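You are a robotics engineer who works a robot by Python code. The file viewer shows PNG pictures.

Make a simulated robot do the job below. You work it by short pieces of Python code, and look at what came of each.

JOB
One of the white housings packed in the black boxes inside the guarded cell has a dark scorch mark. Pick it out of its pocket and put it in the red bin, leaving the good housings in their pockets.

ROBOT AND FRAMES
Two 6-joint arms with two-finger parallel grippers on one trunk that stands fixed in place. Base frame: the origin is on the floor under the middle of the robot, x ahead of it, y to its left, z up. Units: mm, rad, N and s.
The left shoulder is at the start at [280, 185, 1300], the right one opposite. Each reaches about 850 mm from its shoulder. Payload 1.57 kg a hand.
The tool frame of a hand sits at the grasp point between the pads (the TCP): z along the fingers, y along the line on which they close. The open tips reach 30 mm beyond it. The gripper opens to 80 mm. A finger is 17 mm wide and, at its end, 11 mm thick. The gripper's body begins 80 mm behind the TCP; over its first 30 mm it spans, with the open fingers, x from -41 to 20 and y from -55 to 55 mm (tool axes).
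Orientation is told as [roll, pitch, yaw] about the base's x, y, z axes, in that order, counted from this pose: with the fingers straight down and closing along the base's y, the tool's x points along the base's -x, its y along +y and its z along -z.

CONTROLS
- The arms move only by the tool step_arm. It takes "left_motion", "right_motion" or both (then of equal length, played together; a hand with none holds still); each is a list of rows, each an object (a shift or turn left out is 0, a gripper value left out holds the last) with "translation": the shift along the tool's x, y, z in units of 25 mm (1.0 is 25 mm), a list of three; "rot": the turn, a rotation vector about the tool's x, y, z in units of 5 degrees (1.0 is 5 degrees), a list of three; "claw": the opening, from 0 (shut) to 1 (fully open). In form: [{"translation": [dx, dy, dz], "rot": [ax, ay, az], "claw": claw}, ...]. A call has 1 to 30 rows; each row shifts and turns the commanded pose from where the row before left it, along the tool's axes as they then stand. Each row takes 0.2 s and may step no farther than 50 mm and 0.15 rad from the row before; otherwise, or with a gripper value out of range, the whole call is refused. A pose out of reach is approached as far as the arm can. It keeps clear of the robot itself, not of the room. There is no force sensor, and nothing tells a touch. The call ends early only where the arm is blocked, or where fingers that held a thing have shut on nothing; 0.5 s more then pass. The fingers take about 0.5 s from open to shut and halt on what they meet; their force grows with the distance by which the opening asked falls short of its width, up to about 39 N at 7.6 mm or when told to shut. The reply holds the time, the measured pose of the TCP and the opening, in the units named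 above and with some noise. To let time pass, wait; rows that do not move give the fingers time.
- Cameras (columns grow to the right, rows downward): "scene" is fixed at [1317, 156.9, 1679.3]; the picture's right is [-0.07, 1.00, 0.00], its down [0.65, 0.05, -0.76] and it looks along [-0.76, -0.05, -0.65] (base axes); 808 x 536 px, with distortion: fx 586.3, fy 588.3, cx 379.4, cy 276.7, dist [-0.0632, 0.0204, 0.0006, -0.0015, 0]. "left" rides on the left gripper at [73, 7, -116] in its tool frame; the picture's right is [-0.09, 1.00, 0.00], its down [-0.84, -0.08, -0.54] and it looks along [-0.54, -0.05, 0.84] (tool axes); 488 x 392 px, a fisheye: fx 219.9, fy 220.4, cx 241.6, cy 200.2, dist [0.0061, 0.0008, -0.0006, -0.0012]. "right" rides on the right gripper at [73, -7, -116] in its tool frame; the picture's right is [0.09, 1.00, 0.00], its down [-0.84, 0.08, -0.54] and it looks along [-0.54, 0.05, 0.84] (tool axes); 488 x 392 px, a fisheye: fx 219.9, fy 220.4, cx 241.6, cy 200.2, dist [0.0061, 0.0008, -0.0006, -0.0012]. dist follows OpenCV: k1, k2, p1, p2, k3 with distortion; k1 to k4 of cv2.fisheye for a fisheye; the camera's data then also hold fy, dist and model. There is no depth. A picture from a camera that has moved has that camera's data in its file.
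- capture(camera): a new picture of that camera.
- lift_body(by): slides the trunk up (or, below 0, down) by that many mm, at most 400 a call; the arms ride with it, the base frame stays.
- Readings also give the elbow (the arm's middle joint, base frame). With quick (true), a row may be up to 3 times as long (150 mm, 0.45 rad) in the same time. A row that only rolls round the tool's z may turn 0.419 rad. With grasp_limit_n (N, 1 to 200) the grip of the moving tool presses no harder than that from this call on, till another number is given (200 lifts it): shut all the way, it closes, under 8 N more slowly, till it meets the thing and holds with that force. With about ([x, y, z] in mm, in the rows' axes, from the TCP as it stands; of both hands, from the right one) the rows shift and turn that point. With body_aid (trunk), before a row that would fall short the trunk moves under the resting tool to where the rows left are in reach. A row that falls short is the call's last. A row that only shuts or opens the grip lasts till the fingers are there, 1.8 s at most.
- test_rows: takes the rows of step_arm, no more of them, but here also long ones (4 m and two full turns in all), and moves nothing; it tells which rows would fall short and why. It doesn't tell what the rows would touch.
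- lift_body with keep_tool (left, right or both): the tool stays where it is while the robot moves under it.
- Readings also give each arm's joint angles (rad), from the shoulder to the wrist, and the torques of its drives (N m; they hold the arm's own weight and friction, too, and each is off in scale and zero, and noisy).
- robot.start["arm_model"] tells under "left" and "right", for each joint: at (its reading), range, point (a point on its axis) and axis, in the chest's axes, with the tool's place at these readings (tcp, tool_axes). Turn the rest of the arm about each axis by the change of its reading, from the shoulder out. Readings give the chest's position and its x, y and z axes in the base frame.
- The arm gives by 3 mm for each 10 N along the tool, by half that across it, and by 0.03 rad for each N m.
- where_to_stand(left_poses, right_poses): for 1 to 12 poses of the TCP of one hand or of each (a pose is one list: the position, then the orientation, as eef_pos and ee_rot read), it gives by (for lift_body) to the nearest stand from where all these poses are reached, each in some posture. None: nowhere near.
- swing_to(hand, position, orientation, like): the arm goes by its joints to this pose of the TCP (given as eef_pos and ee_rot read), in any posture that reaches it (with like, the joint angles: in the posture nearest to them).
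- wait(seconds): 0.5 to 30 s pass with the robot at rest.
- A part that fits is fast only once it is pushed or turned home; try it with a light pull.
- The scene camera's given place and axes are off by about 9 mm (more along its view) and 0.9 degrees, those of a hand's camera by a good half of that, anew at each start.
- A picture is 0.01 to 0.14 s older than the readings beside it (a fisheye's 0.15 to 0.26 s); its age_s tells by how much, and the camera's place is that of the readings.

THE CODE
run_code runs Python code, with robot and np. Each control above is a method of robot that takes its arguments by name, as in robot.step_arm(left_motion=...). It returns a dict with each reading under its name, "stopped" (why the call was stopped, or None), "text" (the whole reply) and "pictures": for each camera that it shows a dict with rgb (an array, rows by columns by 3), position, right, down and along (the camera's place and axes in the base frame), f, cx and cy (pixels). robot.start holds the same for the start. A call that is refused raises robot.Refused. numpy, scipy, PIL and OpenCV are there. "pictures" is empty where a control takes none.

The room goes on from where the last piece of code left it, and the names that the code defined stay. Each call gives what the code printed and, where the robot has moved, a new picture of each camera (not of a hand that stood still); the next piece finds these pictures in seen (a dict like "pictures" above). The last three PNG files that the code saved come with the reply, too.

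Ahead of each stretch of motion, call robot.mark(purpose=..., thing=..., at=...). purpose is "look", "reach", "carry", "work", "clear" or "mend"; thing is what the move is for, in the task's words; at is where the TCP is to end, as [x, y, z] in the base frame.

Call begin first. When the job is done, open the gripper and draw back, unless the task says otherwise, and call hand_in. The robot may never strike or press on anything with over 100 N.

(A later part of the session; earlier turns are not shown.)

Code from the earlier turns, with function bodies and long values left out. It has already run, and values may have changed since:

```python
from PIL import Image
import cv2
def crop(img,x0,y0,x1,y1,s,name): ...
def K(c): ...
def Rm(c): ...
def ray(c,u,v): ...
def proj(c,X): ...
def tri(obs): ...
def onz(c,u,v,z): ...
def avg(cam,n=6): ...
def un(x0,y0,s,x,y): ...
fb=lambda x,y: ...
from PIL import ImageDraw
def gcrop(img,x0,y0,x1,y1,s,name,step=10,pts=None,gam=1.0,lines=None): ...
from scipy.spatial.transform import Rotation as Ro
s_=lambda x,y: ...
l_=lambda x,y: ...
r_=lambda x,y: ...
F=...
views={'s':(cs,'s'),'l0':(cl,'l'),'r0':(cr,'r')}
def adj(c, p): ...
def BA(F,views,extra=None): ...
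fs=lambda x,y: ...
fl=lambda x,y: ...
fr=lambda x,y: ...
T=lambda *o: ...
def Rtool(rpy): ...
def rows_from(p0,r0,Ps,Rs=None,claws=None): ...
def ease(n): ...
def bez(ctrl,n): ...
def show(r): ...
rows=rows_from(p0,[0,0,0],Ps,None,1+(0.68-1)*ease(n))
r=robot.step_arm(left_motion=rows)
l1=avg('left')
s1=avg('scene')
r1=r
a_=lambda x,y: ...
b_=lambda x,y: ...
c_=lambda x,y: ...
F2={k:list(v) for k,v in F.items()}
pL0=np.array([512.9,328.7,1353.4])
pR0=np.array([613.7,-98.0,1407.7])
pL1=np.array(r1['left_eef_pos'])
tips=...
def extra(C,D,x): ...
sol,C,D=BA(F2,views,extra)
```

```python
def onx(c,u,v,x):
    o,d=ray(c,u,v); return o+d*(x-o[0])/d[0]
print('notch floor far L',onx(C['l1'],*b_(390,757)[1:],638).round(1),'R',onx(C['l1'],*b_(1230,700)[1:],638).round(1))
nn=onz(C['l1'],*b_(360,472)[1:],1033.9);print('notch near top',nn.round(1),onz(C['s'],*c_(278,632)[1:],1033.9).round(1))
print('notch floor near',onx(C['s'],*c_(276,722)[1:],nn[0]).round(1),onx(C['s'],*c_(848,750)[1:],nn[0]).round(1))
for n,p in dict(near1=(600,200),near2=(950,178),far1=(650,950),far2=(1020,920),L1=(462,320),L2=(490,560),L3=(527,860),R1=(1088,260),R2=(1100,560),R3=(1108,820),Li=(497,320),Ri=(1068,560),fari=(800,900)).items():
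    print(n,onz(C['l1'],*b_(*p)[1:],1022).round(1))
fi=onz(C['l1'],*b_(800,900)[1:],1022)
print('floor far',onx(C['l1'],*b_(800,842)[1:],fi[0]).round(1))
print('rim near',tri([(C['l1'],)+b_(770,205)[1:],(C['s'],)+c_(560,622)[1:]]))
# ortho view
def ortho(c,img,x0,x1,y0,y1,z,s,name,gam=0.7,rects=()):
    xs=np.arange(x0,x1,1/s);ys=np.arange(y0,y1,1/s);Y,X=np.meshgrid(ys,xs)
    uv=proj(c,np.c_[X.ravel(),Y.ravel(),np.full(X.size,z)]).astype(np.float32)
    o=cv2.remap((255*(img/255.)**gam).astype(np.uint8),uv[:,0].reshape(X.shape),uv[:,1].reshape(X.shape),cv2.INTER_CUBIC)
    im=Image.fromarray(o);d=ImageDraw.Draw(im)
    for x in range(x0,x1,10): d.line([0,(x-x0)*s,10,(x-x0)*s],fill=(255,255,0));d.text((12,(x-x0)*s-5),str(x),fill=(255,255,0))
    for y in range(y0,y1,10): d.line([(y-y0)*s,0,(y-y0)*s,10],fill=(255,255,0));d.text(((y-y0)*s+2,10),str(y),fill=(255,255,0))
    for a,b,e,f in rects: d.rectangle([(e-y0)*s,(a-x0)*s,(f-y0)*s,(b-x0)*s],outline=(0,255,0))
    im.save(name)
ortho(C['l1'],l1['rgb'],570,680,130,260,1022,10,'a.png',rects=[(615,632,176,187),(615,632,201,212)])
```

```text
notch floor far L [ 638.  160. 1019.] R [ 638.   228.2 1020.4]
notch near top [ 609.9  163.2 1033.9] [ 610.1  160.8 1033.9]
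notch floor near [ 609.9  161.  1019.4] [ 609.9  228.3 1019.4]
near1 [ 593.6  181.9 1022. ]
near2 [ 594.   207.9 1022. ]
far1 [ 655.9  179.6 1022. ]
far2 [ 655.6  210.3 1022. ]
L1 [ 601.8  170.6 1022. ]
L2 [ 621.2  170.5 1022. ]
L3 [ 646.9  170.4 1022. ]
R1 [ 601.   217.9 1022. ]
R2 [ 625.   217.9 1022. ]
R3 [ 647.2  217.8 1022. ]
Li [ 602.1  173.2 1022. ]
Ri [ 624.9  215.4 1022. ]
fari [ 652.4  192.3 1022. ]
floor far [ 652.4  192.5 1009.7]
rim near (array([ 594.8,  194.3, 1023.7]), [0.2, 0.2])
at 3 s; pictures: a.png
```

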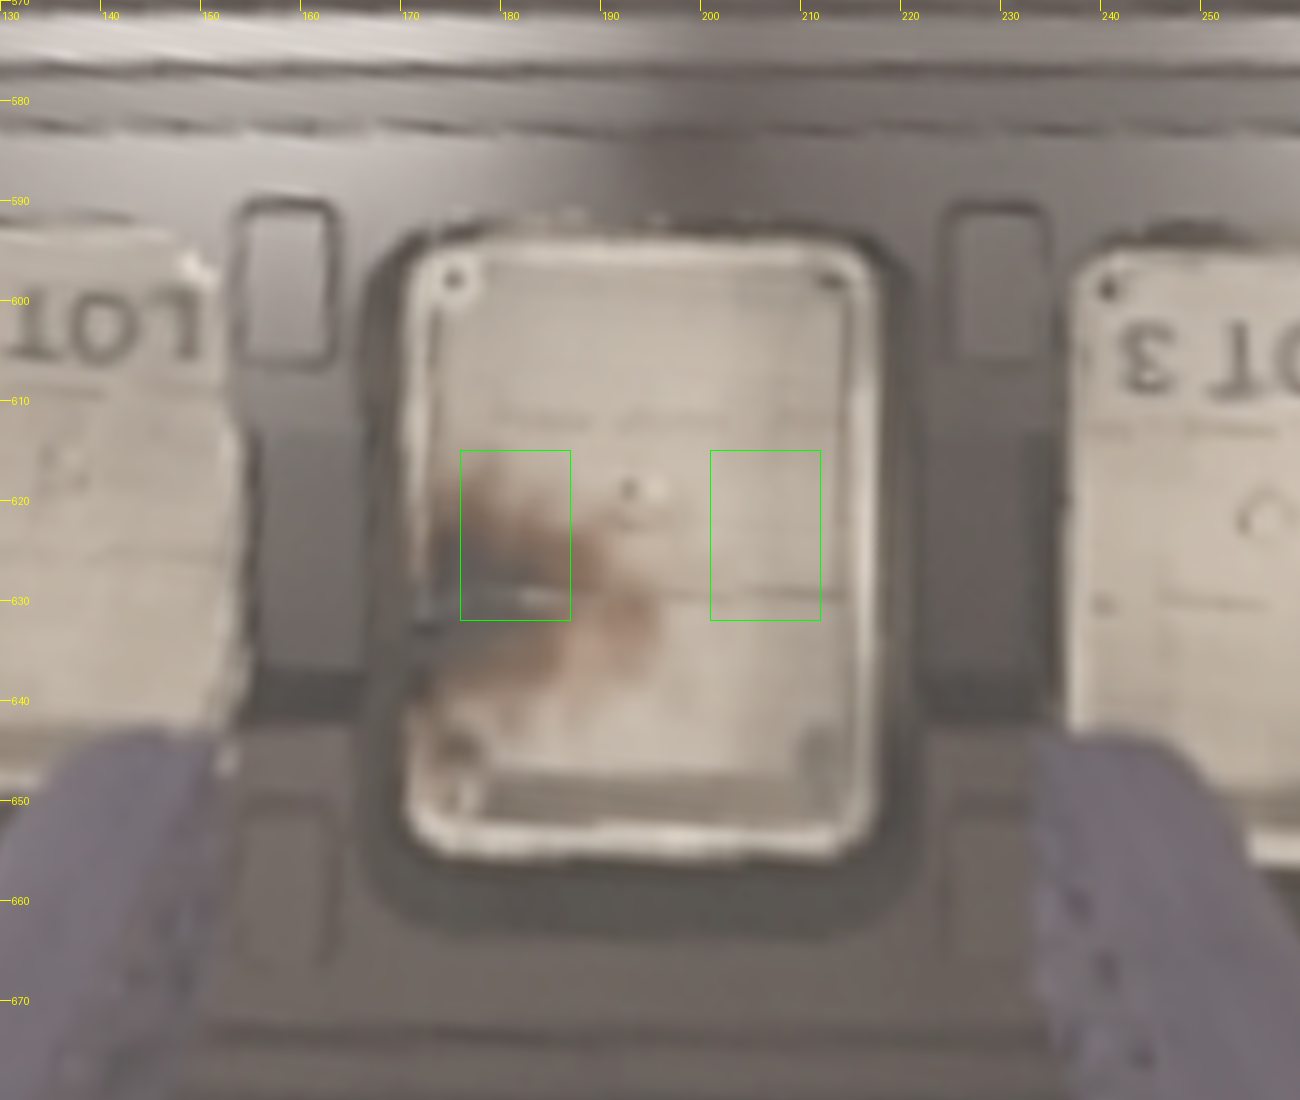

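```python
robot.mark(purpose="reach",thing="scorched white housing",at=[624.5,194.2,1042])
p0=np.array(r1['left_eef_pos']);n=6
Ps=p0+(np.array([624.5,194.2,1064])-p0)*ease(n)[:,None]
cl_=[0.5,0.3,0.17,0.17,0.17,0.17]
r=robot.step_arm(left_motion=rows_from(p0,[0,0,0],Ps,None,cl_));show(r)
l2=avg('left');s2=avg('scene');r2=r
cL=adj(l2,sol.x[6:12])
p=np.array(r['left_eef_pos']);g=r['left_finger_gap']/2
rect=np.array([[593.7,170.5,1022.5],[593.7,217.9,1022.5],[655.5,217.9,1022.5],[655.5,170.5,1022.5],[593.7,170.5,1022.5]])
def dens(Q): return np.concatenate([np.linspace(a,b,10) for a,b in zip(Q[:-1],Q[1:])])
tp=[p+[dx,s*w,-30] for s in(-1,1) for w in (g,g+11) for dx in (-8.5,8.5)]
gcrop(l2['rgb'],185,100,305,200,11,'a.png',10,gam=0.7,pts=proj(cL,tp),lines=[(proj(cL,dens(rect)),(255,0,0))])
gcrop(s2['rgb'],385,255,475,325,14,'b.png',10,gam=0.7,pts=proj(C['s'],tp),lines=[(proj(C['s'],dens(rect)),(255,0,0))])
```

```text
stopped None
time 4.8
left_eef_pos [625.3, 194.6, 1063.2]
left_ee_rot [-0.003, 0.0, 0.0]
left_finger_gap 13.8
left_joint angles [0.03, 0.599, 0.0, 2.206, 0.01, 0.337, -0.04]
left_joint torques [-0.5, -14.21, 0.54, -2.34, -0.05, -0.13, 0.02]
left_elbow [496.0, 193.7, 1551.9]
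chest position [280.2, 0.5, 1300.0]
at 5 s; pictures: scene, left, a.png, b.png
```

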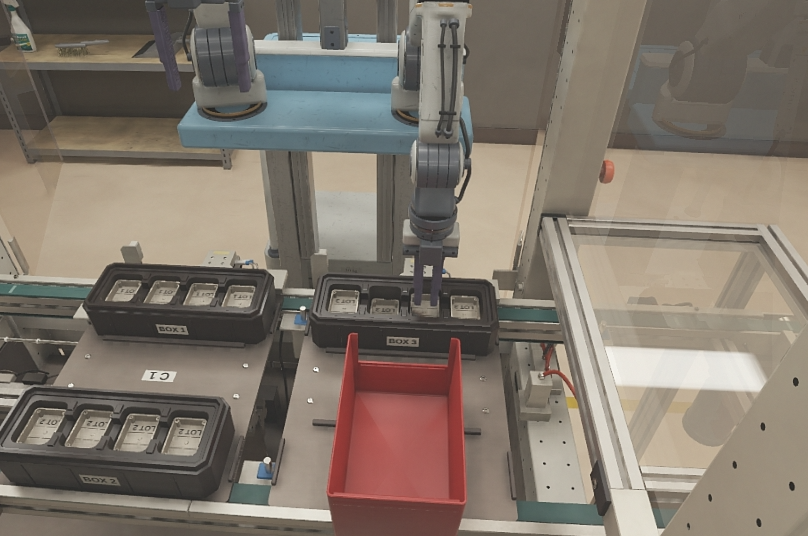

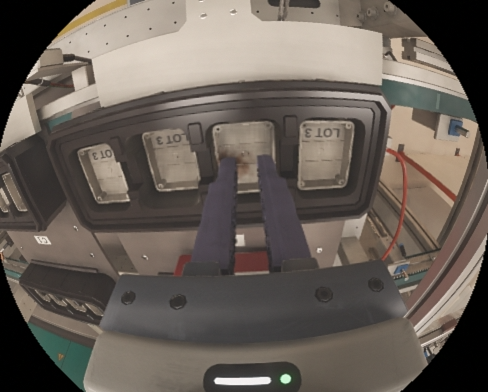

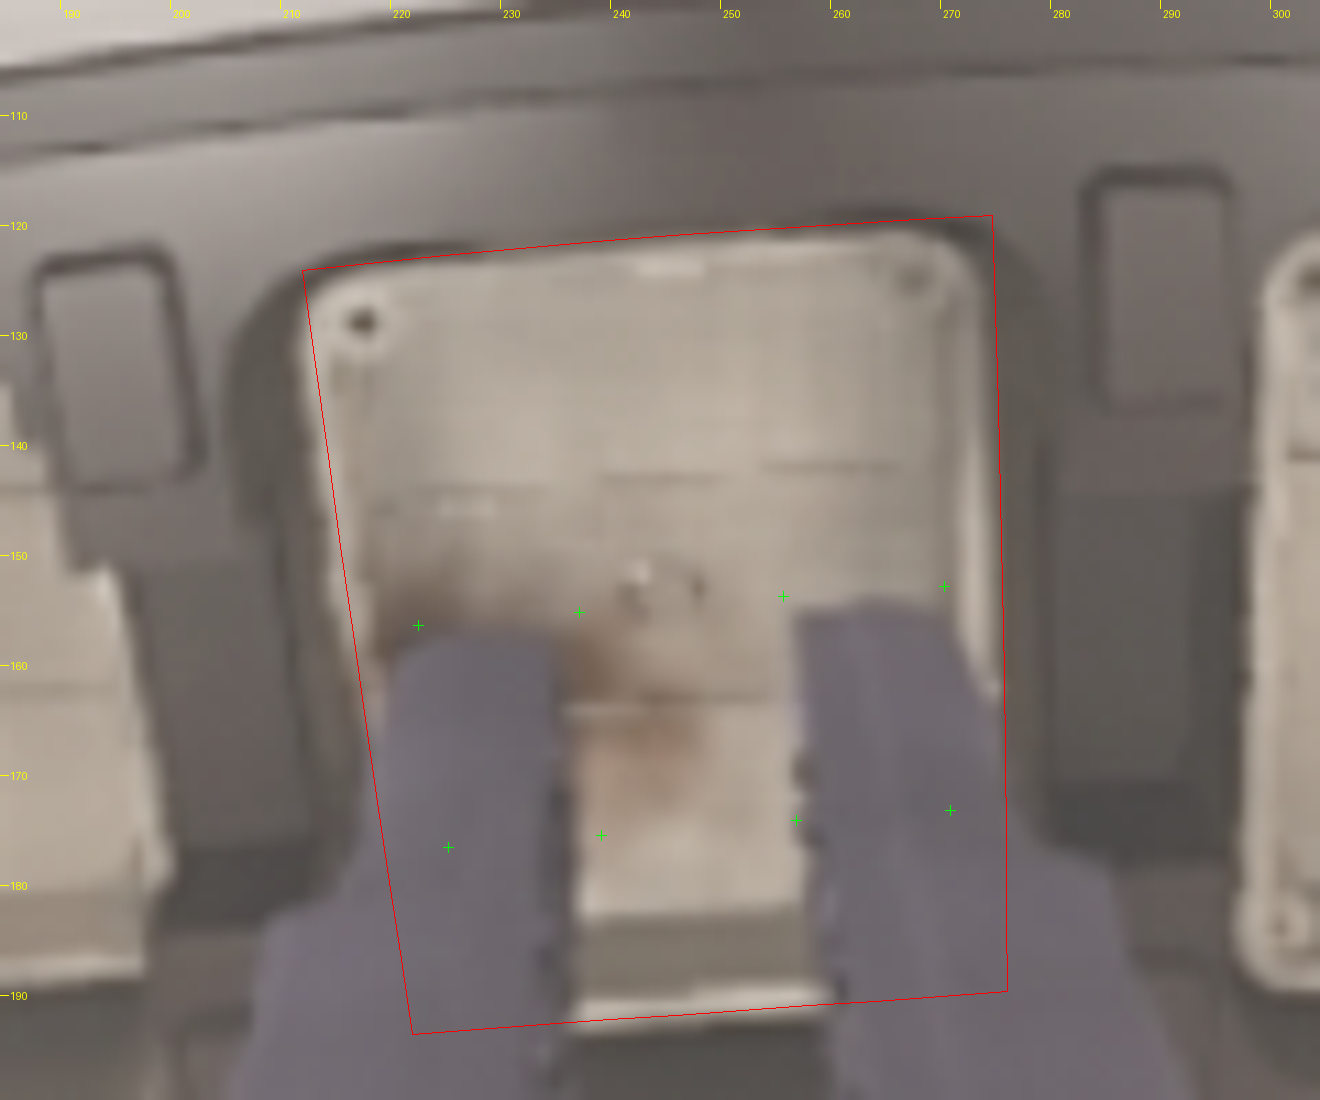

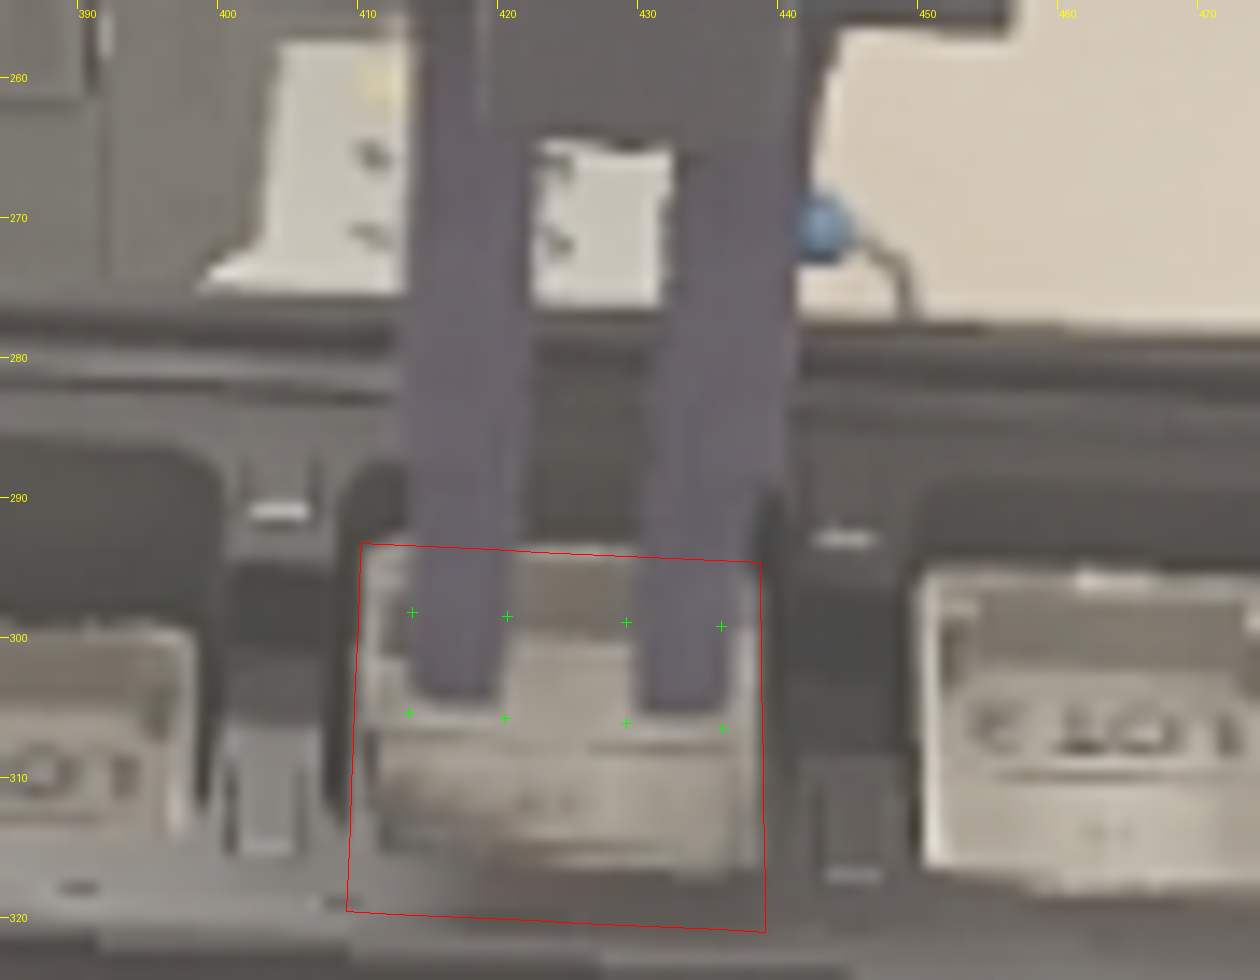

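```python
robot.mark(purpose="reach",thing="scorched white housing",at=[624.5,194.0,1041.7])
p0=np.array(r2['left_eef_pos']);n=4
Ps=list(p0+(np.array([624.5,194.0,1041.7])-p0)*ease(n)[:,None])
Ps+= [Ps[-1]]*3
cl_=[0.17]*5+[0.34,0.34]
r=robot.step_arm(left_motion=rows_from(p0,[0,0,0],Ps,None,cl_),grasp_limit_n=15);show(r);print(r['text'])
l3=avg('left');s3=avg('scene');r3=r
cL=adj(l3,sol.x[6:12])
gcrop(l3['rgb'],185,110,305,215,10,'a.png',10,gam=0.7,lines=[(proj(cL,dens(rect)),(255,0,0))])
gcrop(s3['rgb'],385,255,475,325,12,'b.png',10,gam=0.7)
```

```text
stopped None
time 11.1
left_eef_pos [624.5, 194.0, 1042.8]
left_ee_rot [0.001, -0.002, 0.0]
left_finger_gap 21.1
left_joint angles [0.026, 0.658, 0.0, 2.203, 0.002, 0.278, -0.028]
left_joint torques [0.36, -13.38, 0.62, -1.73, 0.06, -0.04, -0.02]
left_elbow [511.4, 190.1, 1537.0]
chest position [280.0, 0.5, 1300.1]
time: 11.1
left_eef_pos: [624.5, 194.0, 1042.8]
left_ee_rot: [0.001, -0.002, 0.0]
left_finger_gap: 21.1
left_joint angles: [0.026, 0.658, 0.0, 2.203, 0.002, 0.278, -0.028]
left_joint torques: [0.36, -13.38, 0.62, -1.73, 0.06, -0.04, -0.02]
left_elbow: [511.4, 190.1, 1537.0]
right_eef_pos: [613.7, -98.4, 1407.4]
right_ee_rot: [-0.001, 0.002, -0.002]
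right_finger_gap: 80.0
right_joint angles: [-0.257, 0.049, 0.0, 1.621, 0.0, 1.471, 0.257]
right_joint torques: [-0.42, -7.88, 0.07, -5.9, 0.04, 0.06, -0.01]
right_elbow: [329.3, -170.0, 1629.6]
left joints allow a turn about the tool's z of: [2.967, -2.967]
trunk travel left (down, up): [-895.0, 95.0]
chest position: [280.0, 0.5, 1300.1]
chest axes: [[1.0, 0.0, 0.0], [0.0, 1.0, 0.0], [0.0, 0.0, 1.0]]
at 17 s; pictures: scene, left, a.png, b.png
```

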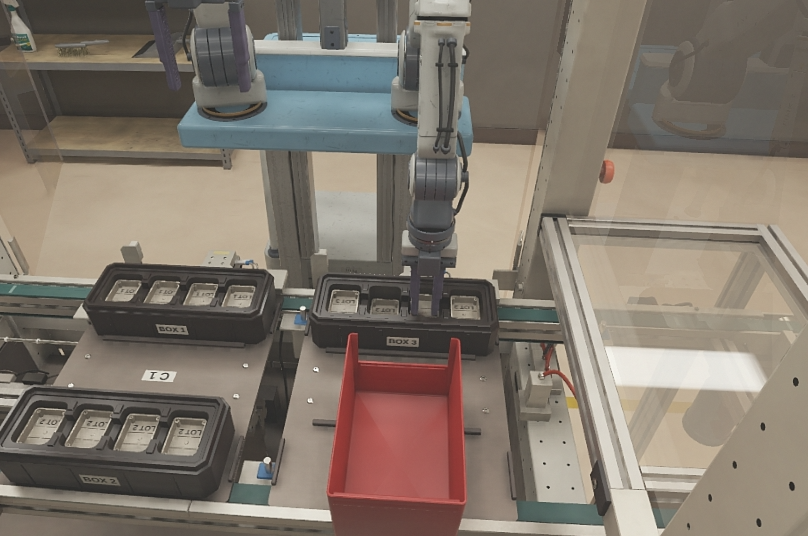

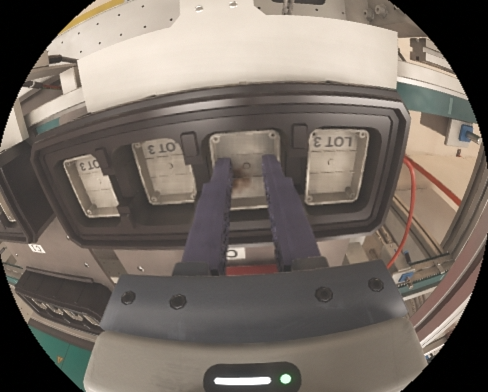

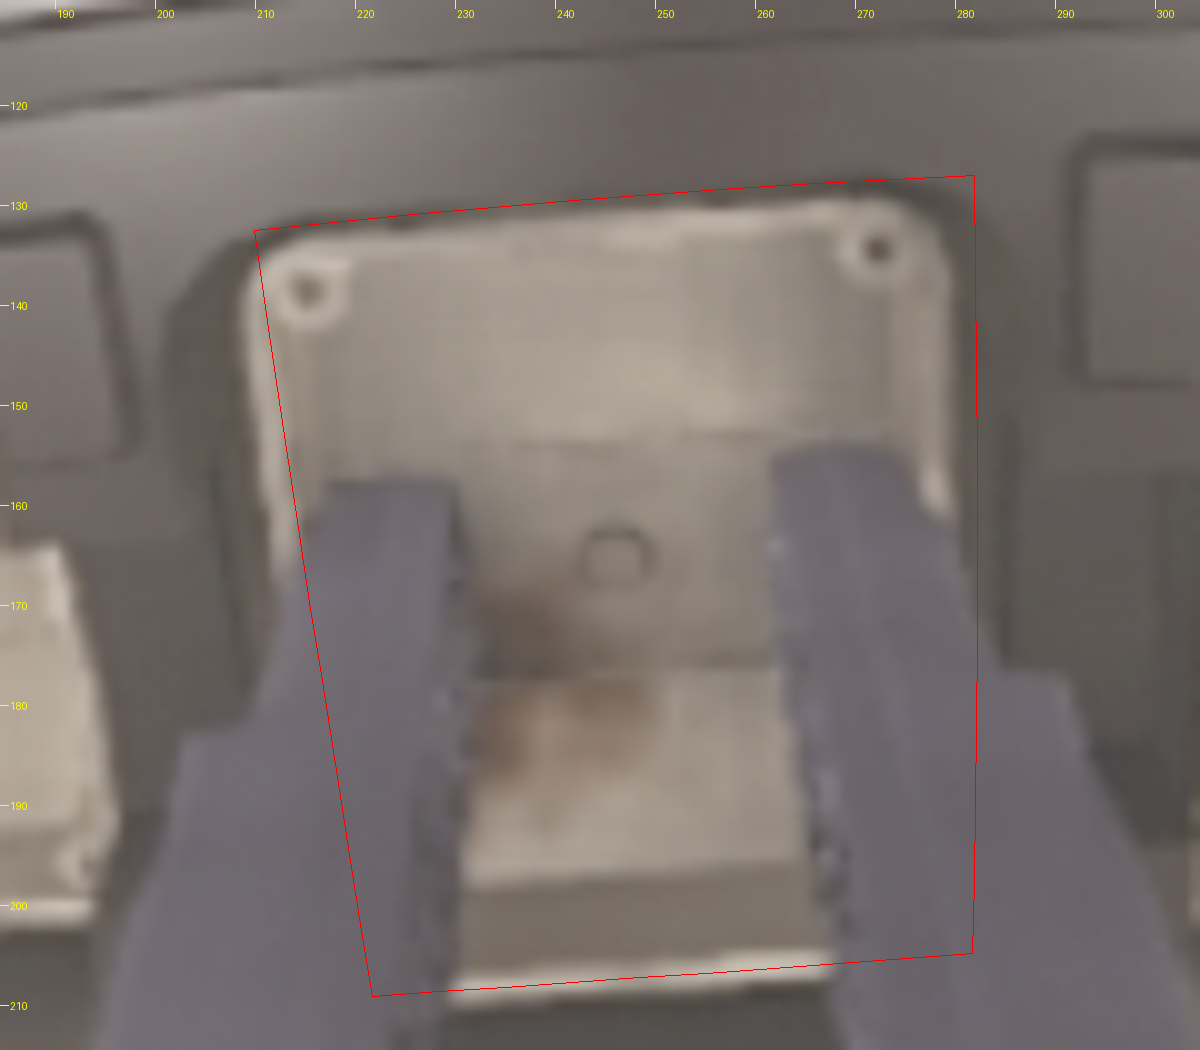

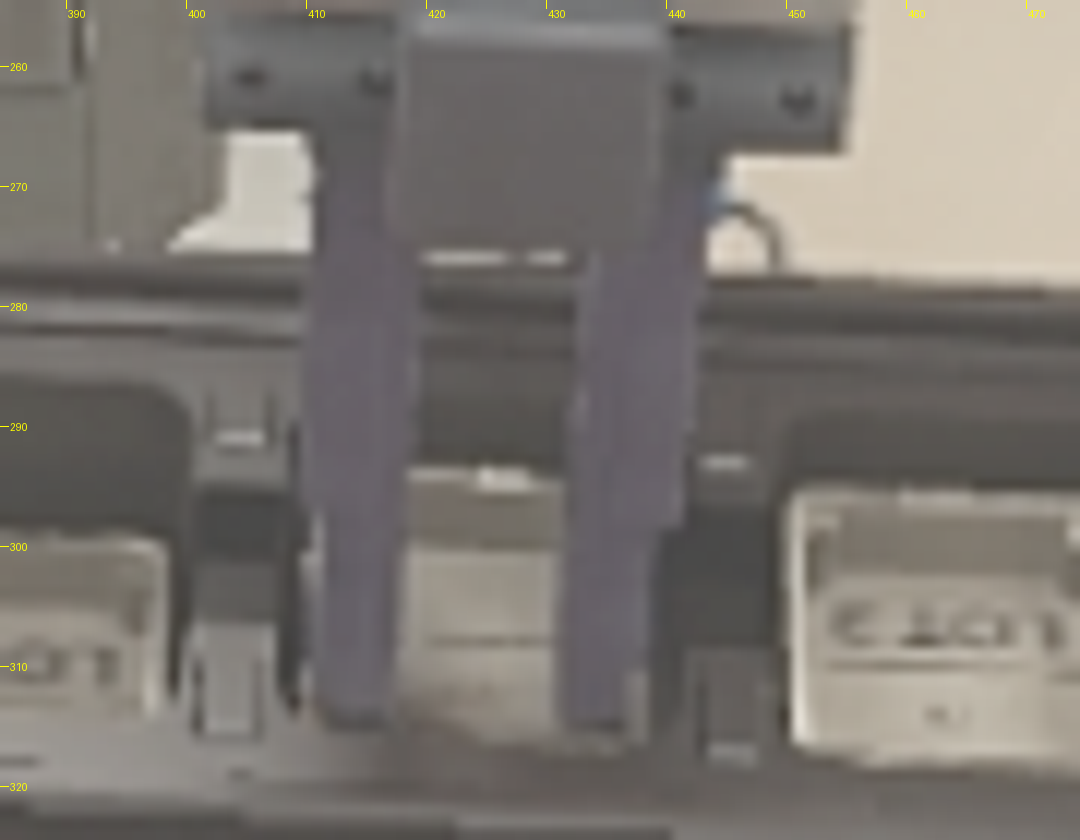

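```python
robot.mark(purpose="carry",thing="scorched white housing",at=[624.5,194.0,1095])
p0=np.array(r3['left_eef_pos']);n=6
Ps=p0+np.array([0,0,52.])*ease(n)[:,None]
r=robot.step_arm(left_motion=rows_from(p0,[0,0,0],Ps));show(r);r4=r
print(r['pictures'].keys())
l4=avg('left',1);s4=avg('scene',1)
gcrop(l4['rgb'],165,90,325,225,7,'a.png',10,gam=0.7)
gcrop(s4['rgb'],385,255,475,325,12,'b.png',10,gam=0.7)
```

```text
stopped None
time 19.9
left_eef_pos [622.6, 193.6, 1094.5]
left_ee_rot [-0.005, 0.001, 0.0]
left_finger_gap 21.1
left_joint angles [0.028, 0.506, 0.0, 2.211, 0.009, 0.424, -0.035]
left_joint torques [0.17, -14.57, 0.4, -2.69, 0.0, 0.07, -0.02]
left_elbow [470.5, 189.6, 1568.3]
chest position [280.1, 0.5, 1300.0]
dict_keys([])
at 21 s; pictures: scene, left, a.png, b.png
```

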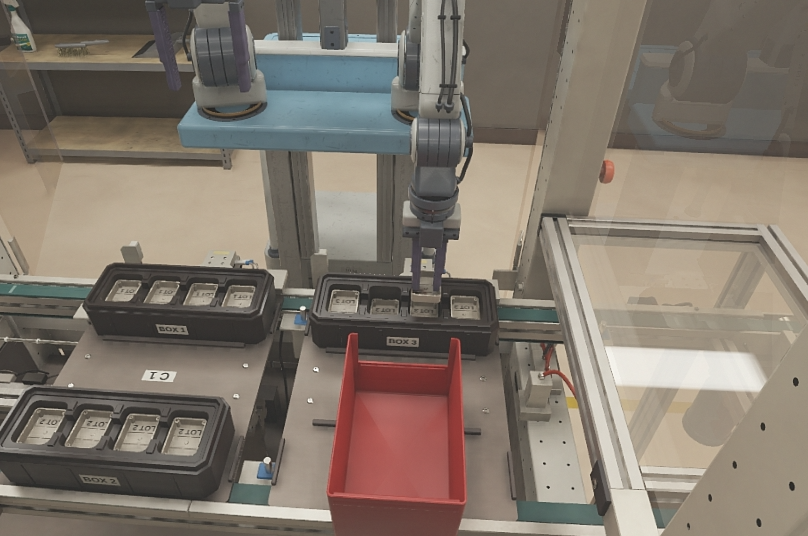

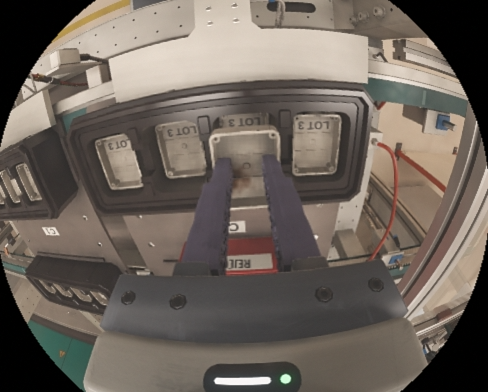

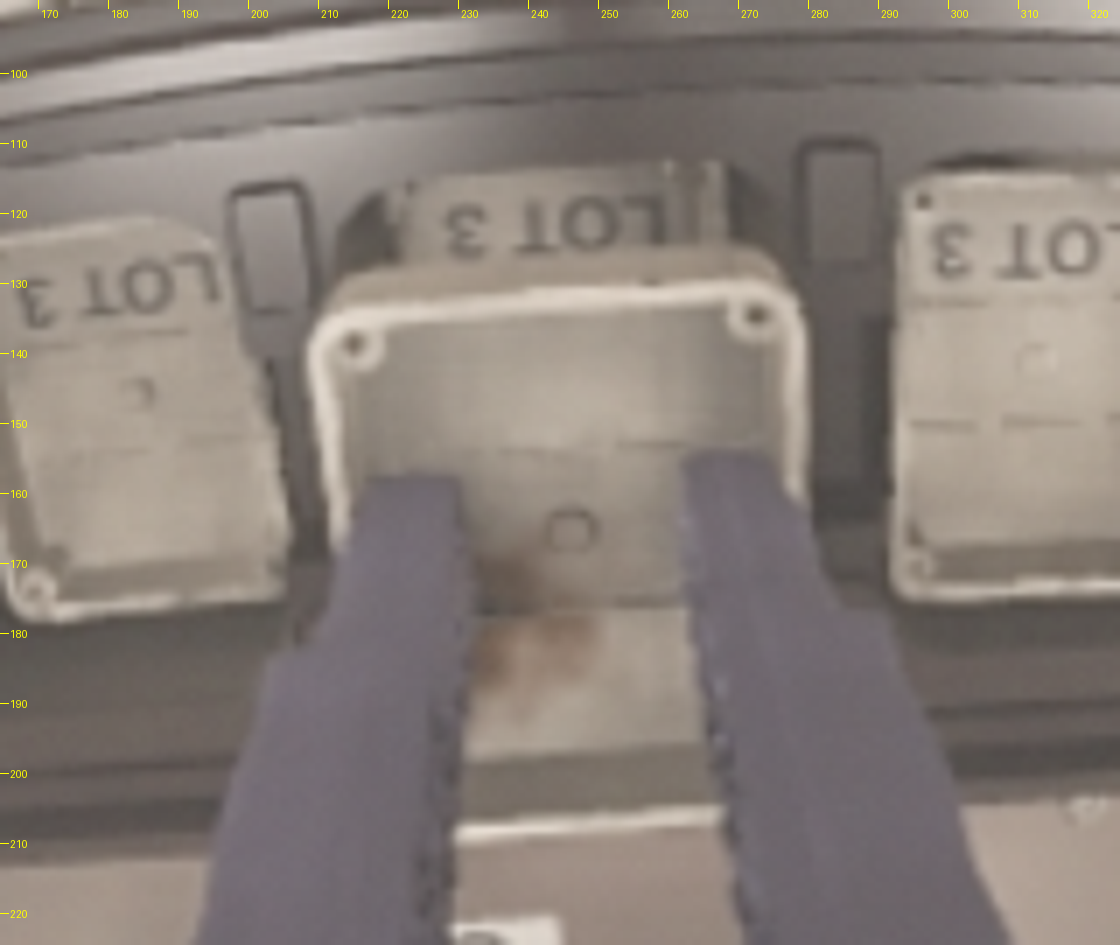

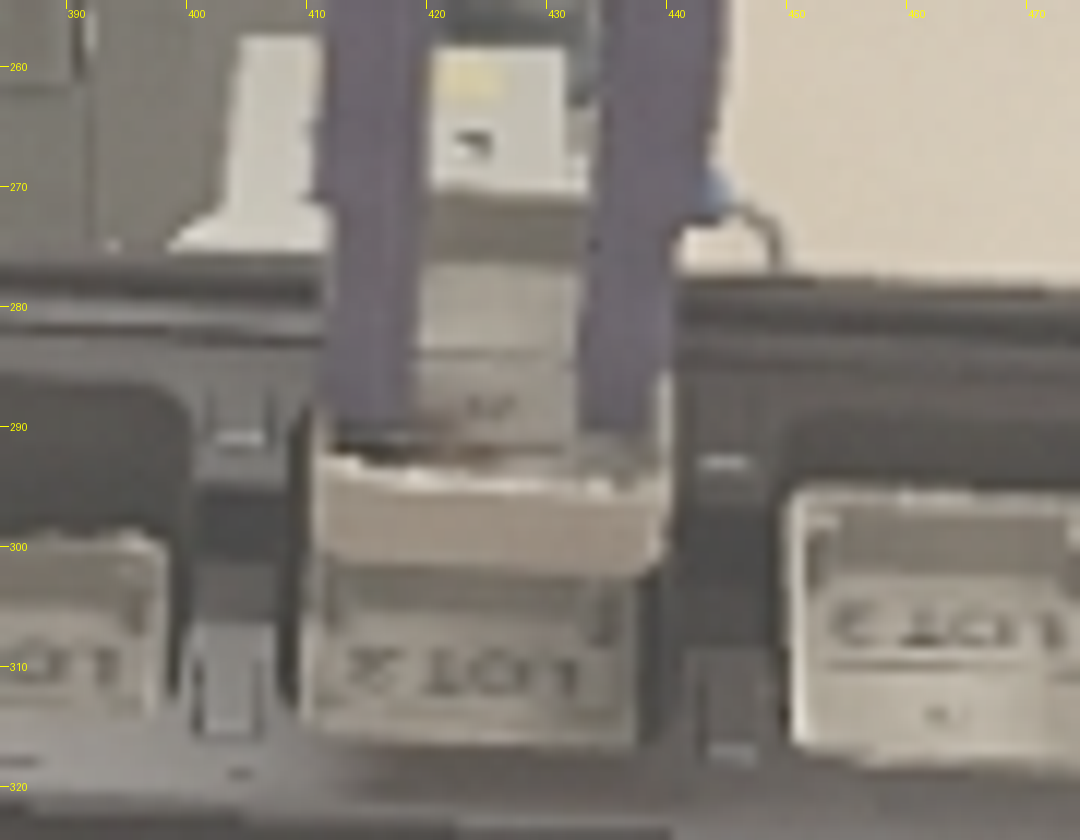

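```python
def plane(v,p,q):
    o,d1=ray(C[v],*p[1:]);_,d2=ray(C[v],*q[1:]);n=np.cross(d1,d2);n/=np.linalg.norm(n);return n,n@o
def line(p1,p2,xs=(800,850,900)):
    return [np.linalg.solve(np.array([p1[0],p2[0],[1,0,0]]),[p1[1],p2[1],x]).round(1) for x in xs]
print('floor -y',line(plane('s',s_(888,455),s_(853,757)),plane('l0',l_(785,825),l_(833,950))))
print('floor +y',line(plane('s',s_(1164,468),s_(1168,775)),plane('r0',r_(1133,792),r_(1070,935))))
print('bin top near +y',T(s_(1195,297),l_(962,825),r_(1243,858)))
print('bin lip +y',T(s_(1163,378),l_(948,748),r_(1180,787),a_(893,826)))
print('bin bottom near +y',T(l_(980,672),a_(890,722),r_(1145,738)))
for n,p in dict(nl=(868,281),nli=(893,281),nri=(1173,295),nr=(1197,297),fl=(805,765),fr=(1216,790)).items():
    print(n,onz(C['s'],*s_(*p)[1:],1107.5).round(1))
p0=np.array(r4['left_eef_pos'])
goal=np.array([850,162.5,1032.])
Ps=bez([p0,[624,190,1150],[690,160,1165],[850,162.5,1175],[852,162.5,1130],goal],22)
print(Ps.round(0))
rows=rows_from(p0,[0,0,0],Ps)
print(robot.test_rows(left_motion=rows+[{'translation':[0,0,0.9]}])['text'])
```

```text
floor -y [array([800. ,  96.4, 994.3]), array([850. ,  96.5, 992.9]), array([900. ,  96.5, 991.5])]
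floor +y [array([800. , 230.7, 993.9]), array([850. , 230.8, 988.5]), array([900. , 230.9, 983.2])]
bin top near +y (array([ 773. ,  235.7, 1108.3]), [0.3, 0.6, 0.6])
bin lip +y (array([ 770. ,  224.4, 1050.4]), [1.6, 2.3, 2.6, 0.6])
bin bottom near +y (array([771.4, 232.3, 984.9]), [0.9, 0.4, 1.0])
nl [ 772.4   89.1 1107.5]
nli [ 771.6  100.3 1107.5]
nri [ 771.5  225.7 1107.5]
nr [ 772.   236.4 1107.5]
fl [1006.6   91.5 1107.5]
fr [1006.5  235.3 1107.5]
[[ 623.  193. 1097.]
 [ 623.  193. 1102.]
 [ 626.  191. 1111.]
 [ 632.  189. 1122.]
 [ 643.  185. 1132.]
 [ 658.  182. 1140.]
 [ 676.  178. 1146.]
 [ 696.  174. 1151.]
 [ 718.  171. 1154.]
 [ 741.  169. 1155.]
 [ 764.  166. 1153.]
 [ 787.  165. 1149.]
 [ 808.  164. 1141.]
 [ 827.  163. 1129.]
 [ 839.  163. 1112.]
 [ 846.  163. 1094.]
 [ 849.  162. 1077.]
 [ 850.  162. 1062.]
 [ 850.  162. 1049.]
 [ 850.  162. 1040.]
 [ 850.  162. 1034.]
 [ 850.  162. 1032.]]
every row is in reach
at 24 s; pictures: scene
```

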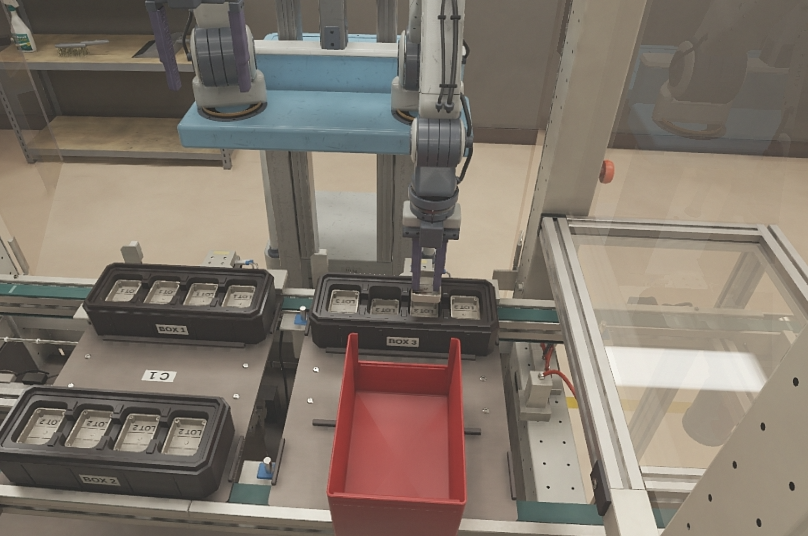

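```python
goal=np.array([850,163,1042.])
robot.mark(purpose="carry",thing="scorched white housing to the red bin",at=goal.tolist())
Ps=bez([p0,[624,190,1145],[690,160,1155],[850,163,1165],[852,163,1130],goal],18)
r=robot.step_arm(left_motion=rows_from(p0,[0,0,0],Ps));show(r);r5=r
l5=avg('left',1);s5=avg('scene',1)
gcrop(l5['rgb'],60,0,440,290,4,'a.png',20,gam=0.7)
gcrop(s5['rgb'],310,320,490,520,5,'b.png',10,gam=0.7)
```

```text
stopped None
time 28.4
left_eef_pos [851.8, 164.8, 1042.3]
left_ee_rot [-0.005, 0.001, 0.0]
left_finger_gap 21.1
left_joint angles [-0.035, 1.136, 0.0, 1.051, 0.003, 0.955, 0.033]
left_joint torques [-0.32, -22.63, 0.45, -4.3, 0.0, -0.13, 0.04]
left_elbow [594.2, 173.7, 1406.8]
chest position [280.2, 0.5, 1300.0]
at 30 s; pictures: scene, left, a.png, b.png
```

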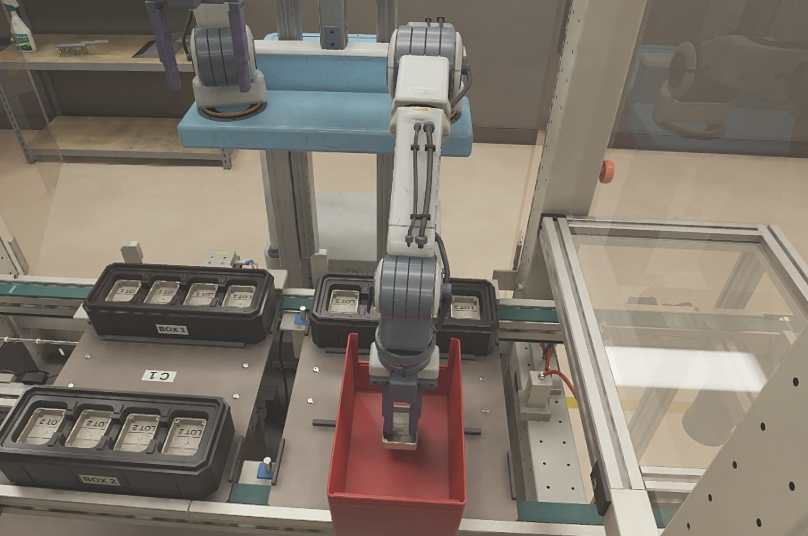

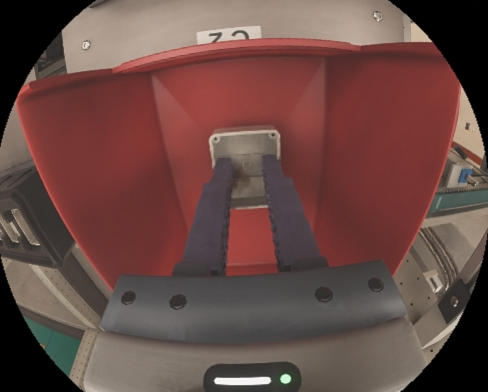

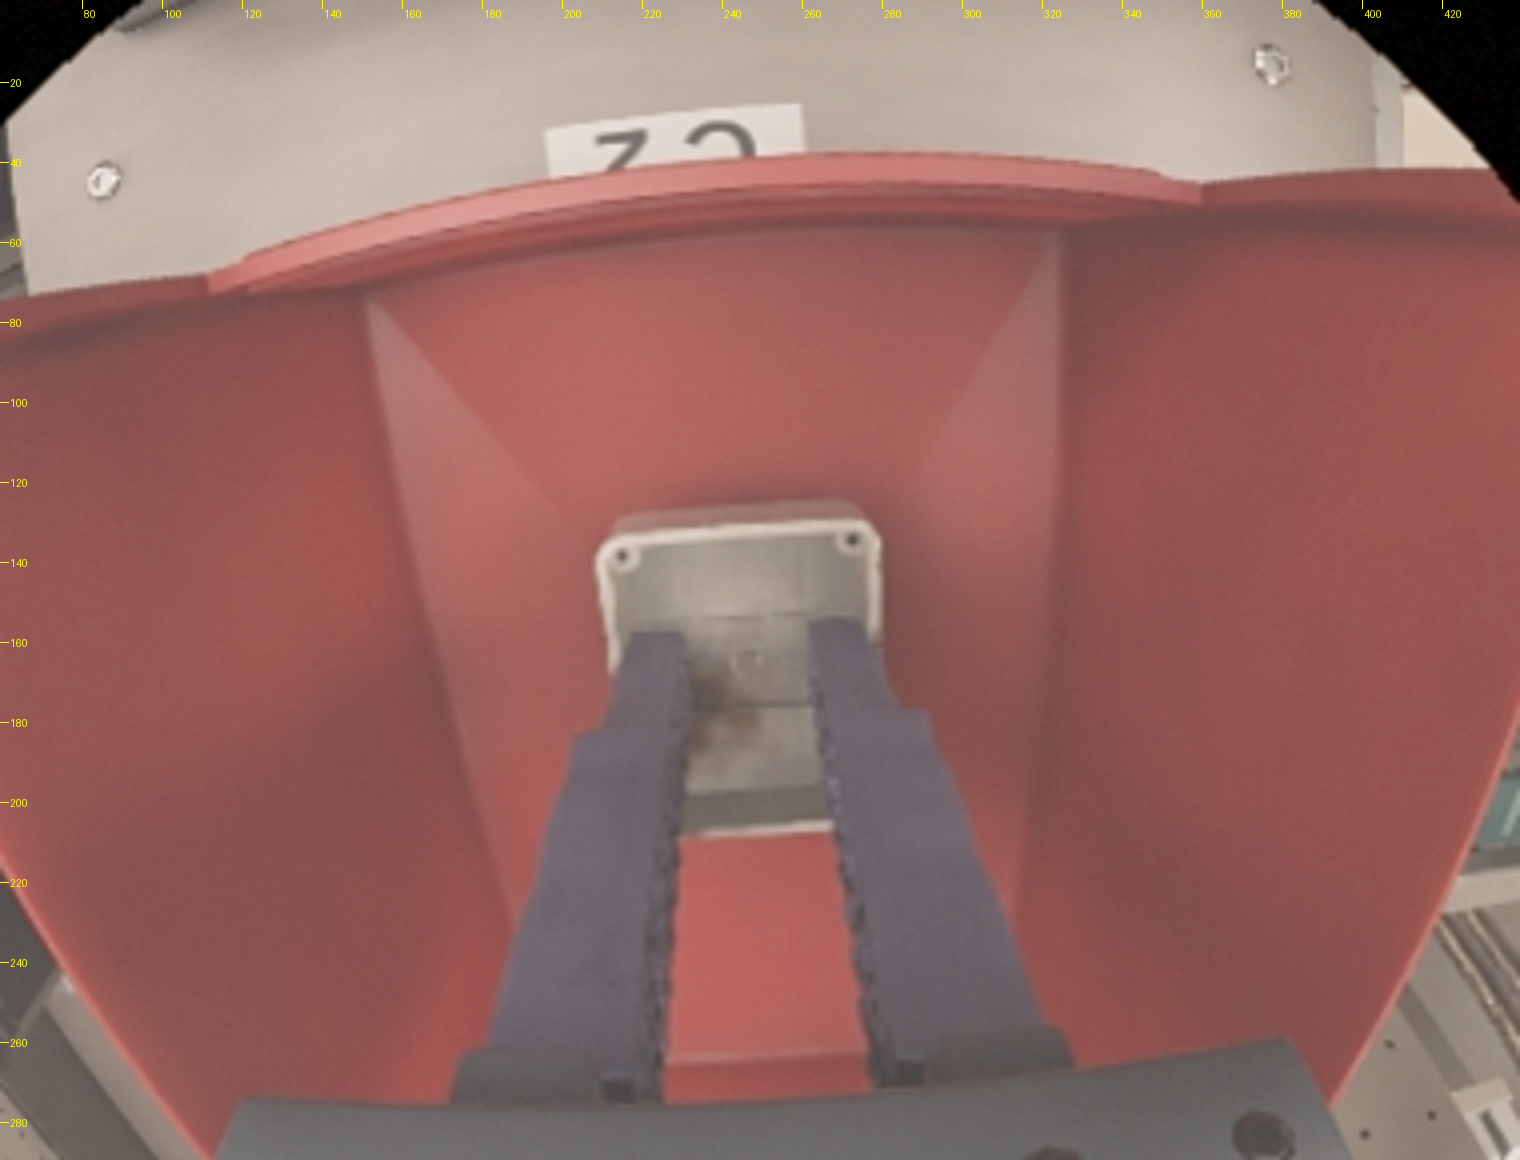

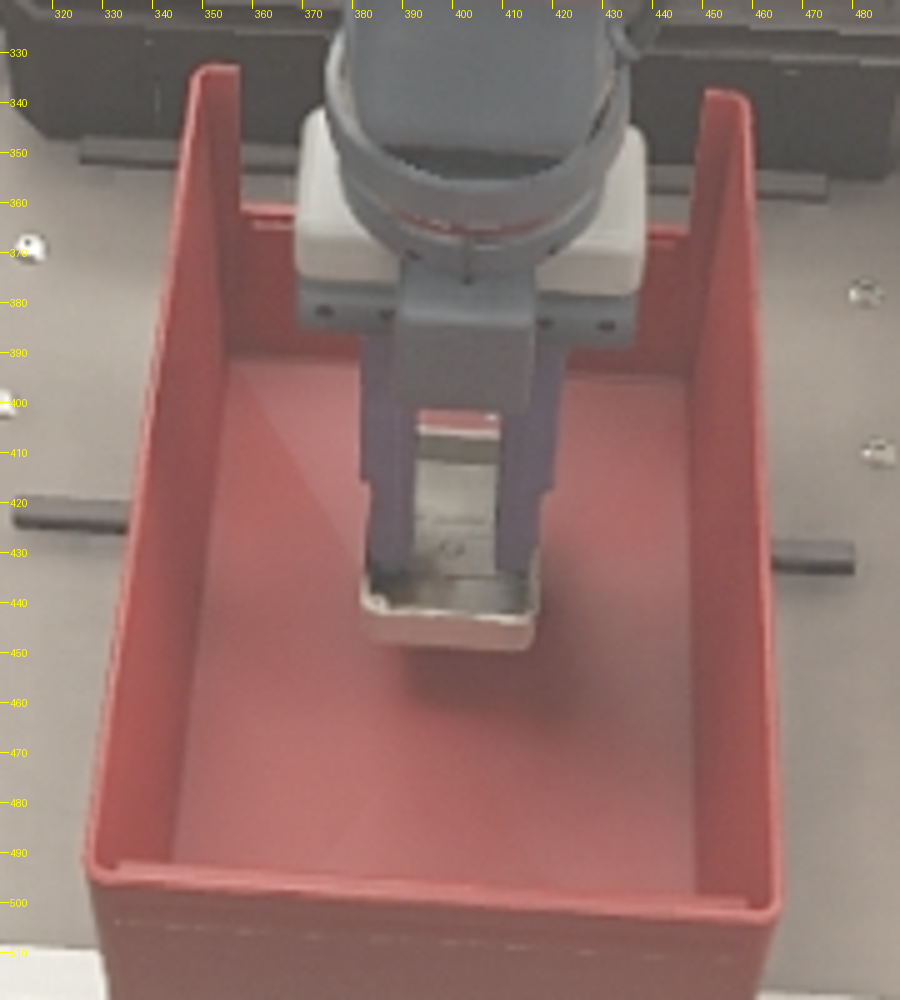

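```python
C['l5']=adj(l5,sol.x[6:12])
e_=lambda x,y:('l5',)+un(60,0,4,x,y)
f_=lambda x,y:('s',)+un(310,320,5,x,y)
print(T(e_(365,289),f_(226,361)),T(e_(1060,230),f_(690,380)))
print('screws',T(e_(103,181),f_(30,248)),T(e_(1272,65),f_(865,292)))
print('floor -y',line(plane('s',f_(226,361),f_(170,860)),plane('l5',e_(365,289),e_(510,915))))
print('floor +y',line(plane('s',f_(690,380),f_(696,892)),plane('l5',e_(1060,230),e_(1015,910))))
print('held housing gate',T(e_(746,660),f_(452,547)), 'far rim',T(e_(760,828),f_(452,614)))
```

```text
(array([772.9,  93.9, 983.7]), [0.4, 0.4]) (array([773. , 231.6, 986.4]), [0.0, 0.0])
screws (array([726.3,  27.6, 975.5]), [0.8, 0.8]) (array([726.6, 288.1, 976.5]), [1.3, 1.3])
floor -y [array([800. ,  94.7, 986.8]), array([850. ,  95.2, 987.9]), array([900. ,  95.7, 989. ])]
floor +y [array([800. , 231.3, 987.4]), array([850. , 230.7, 988.9]), array([900. , 230.1, 990.4])]
held housing gate (array([ 852.5,  163.8, 1010.7]), [0.1, 0.1]) far rim (array([ 882.1,  164.4, 1023.7]), [0.3, 0.3])
at 30 s; pictures: none, as the robot has not moved
```

```python
p0=np.array(r5['left_eef_pos']);goal=p0+[0,-1,-23.5]
robot.mark(purpose="carry",thing="scorched white housing onto the floor of the red bin",at=goal.tolist())
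Ps=p0+(goal-p0)*ease(4)[:,None]
r=robot.step_arm(left_motion=rows_from(p0,[0,0,0],Ps));show(r);r6=r
l6=avg('left',1);s6=avg('scene',1)
gcrop(l6['rgb'],60,0,440,290,4,'a.png',20,gam=0.7)
gcrop(s6['rgb'],310,320,490,520,5,'b.png',10,gam=0.7)
```

```text
stopped None
time 31.4
left_eef_pos [850.1, 162.9, 1018.7]
left_ee_rot [-0.005, 0.001, 0.0]
left_finger_gap 21.1
left_joint angles [-0.037, 1.182, 0.0, 1.038, 0.003, 0.92, 0.035]
left_joint torques [-0.11, -21.73, 0.58, -3.99, -0.13, -0.1, 0.05]
left_elbow [595.9, 172.3, 1394.2]
chest position [280.1, 0.5, 1300.1]
at 33 s; pictures: scene, left, a.png, b.png
```

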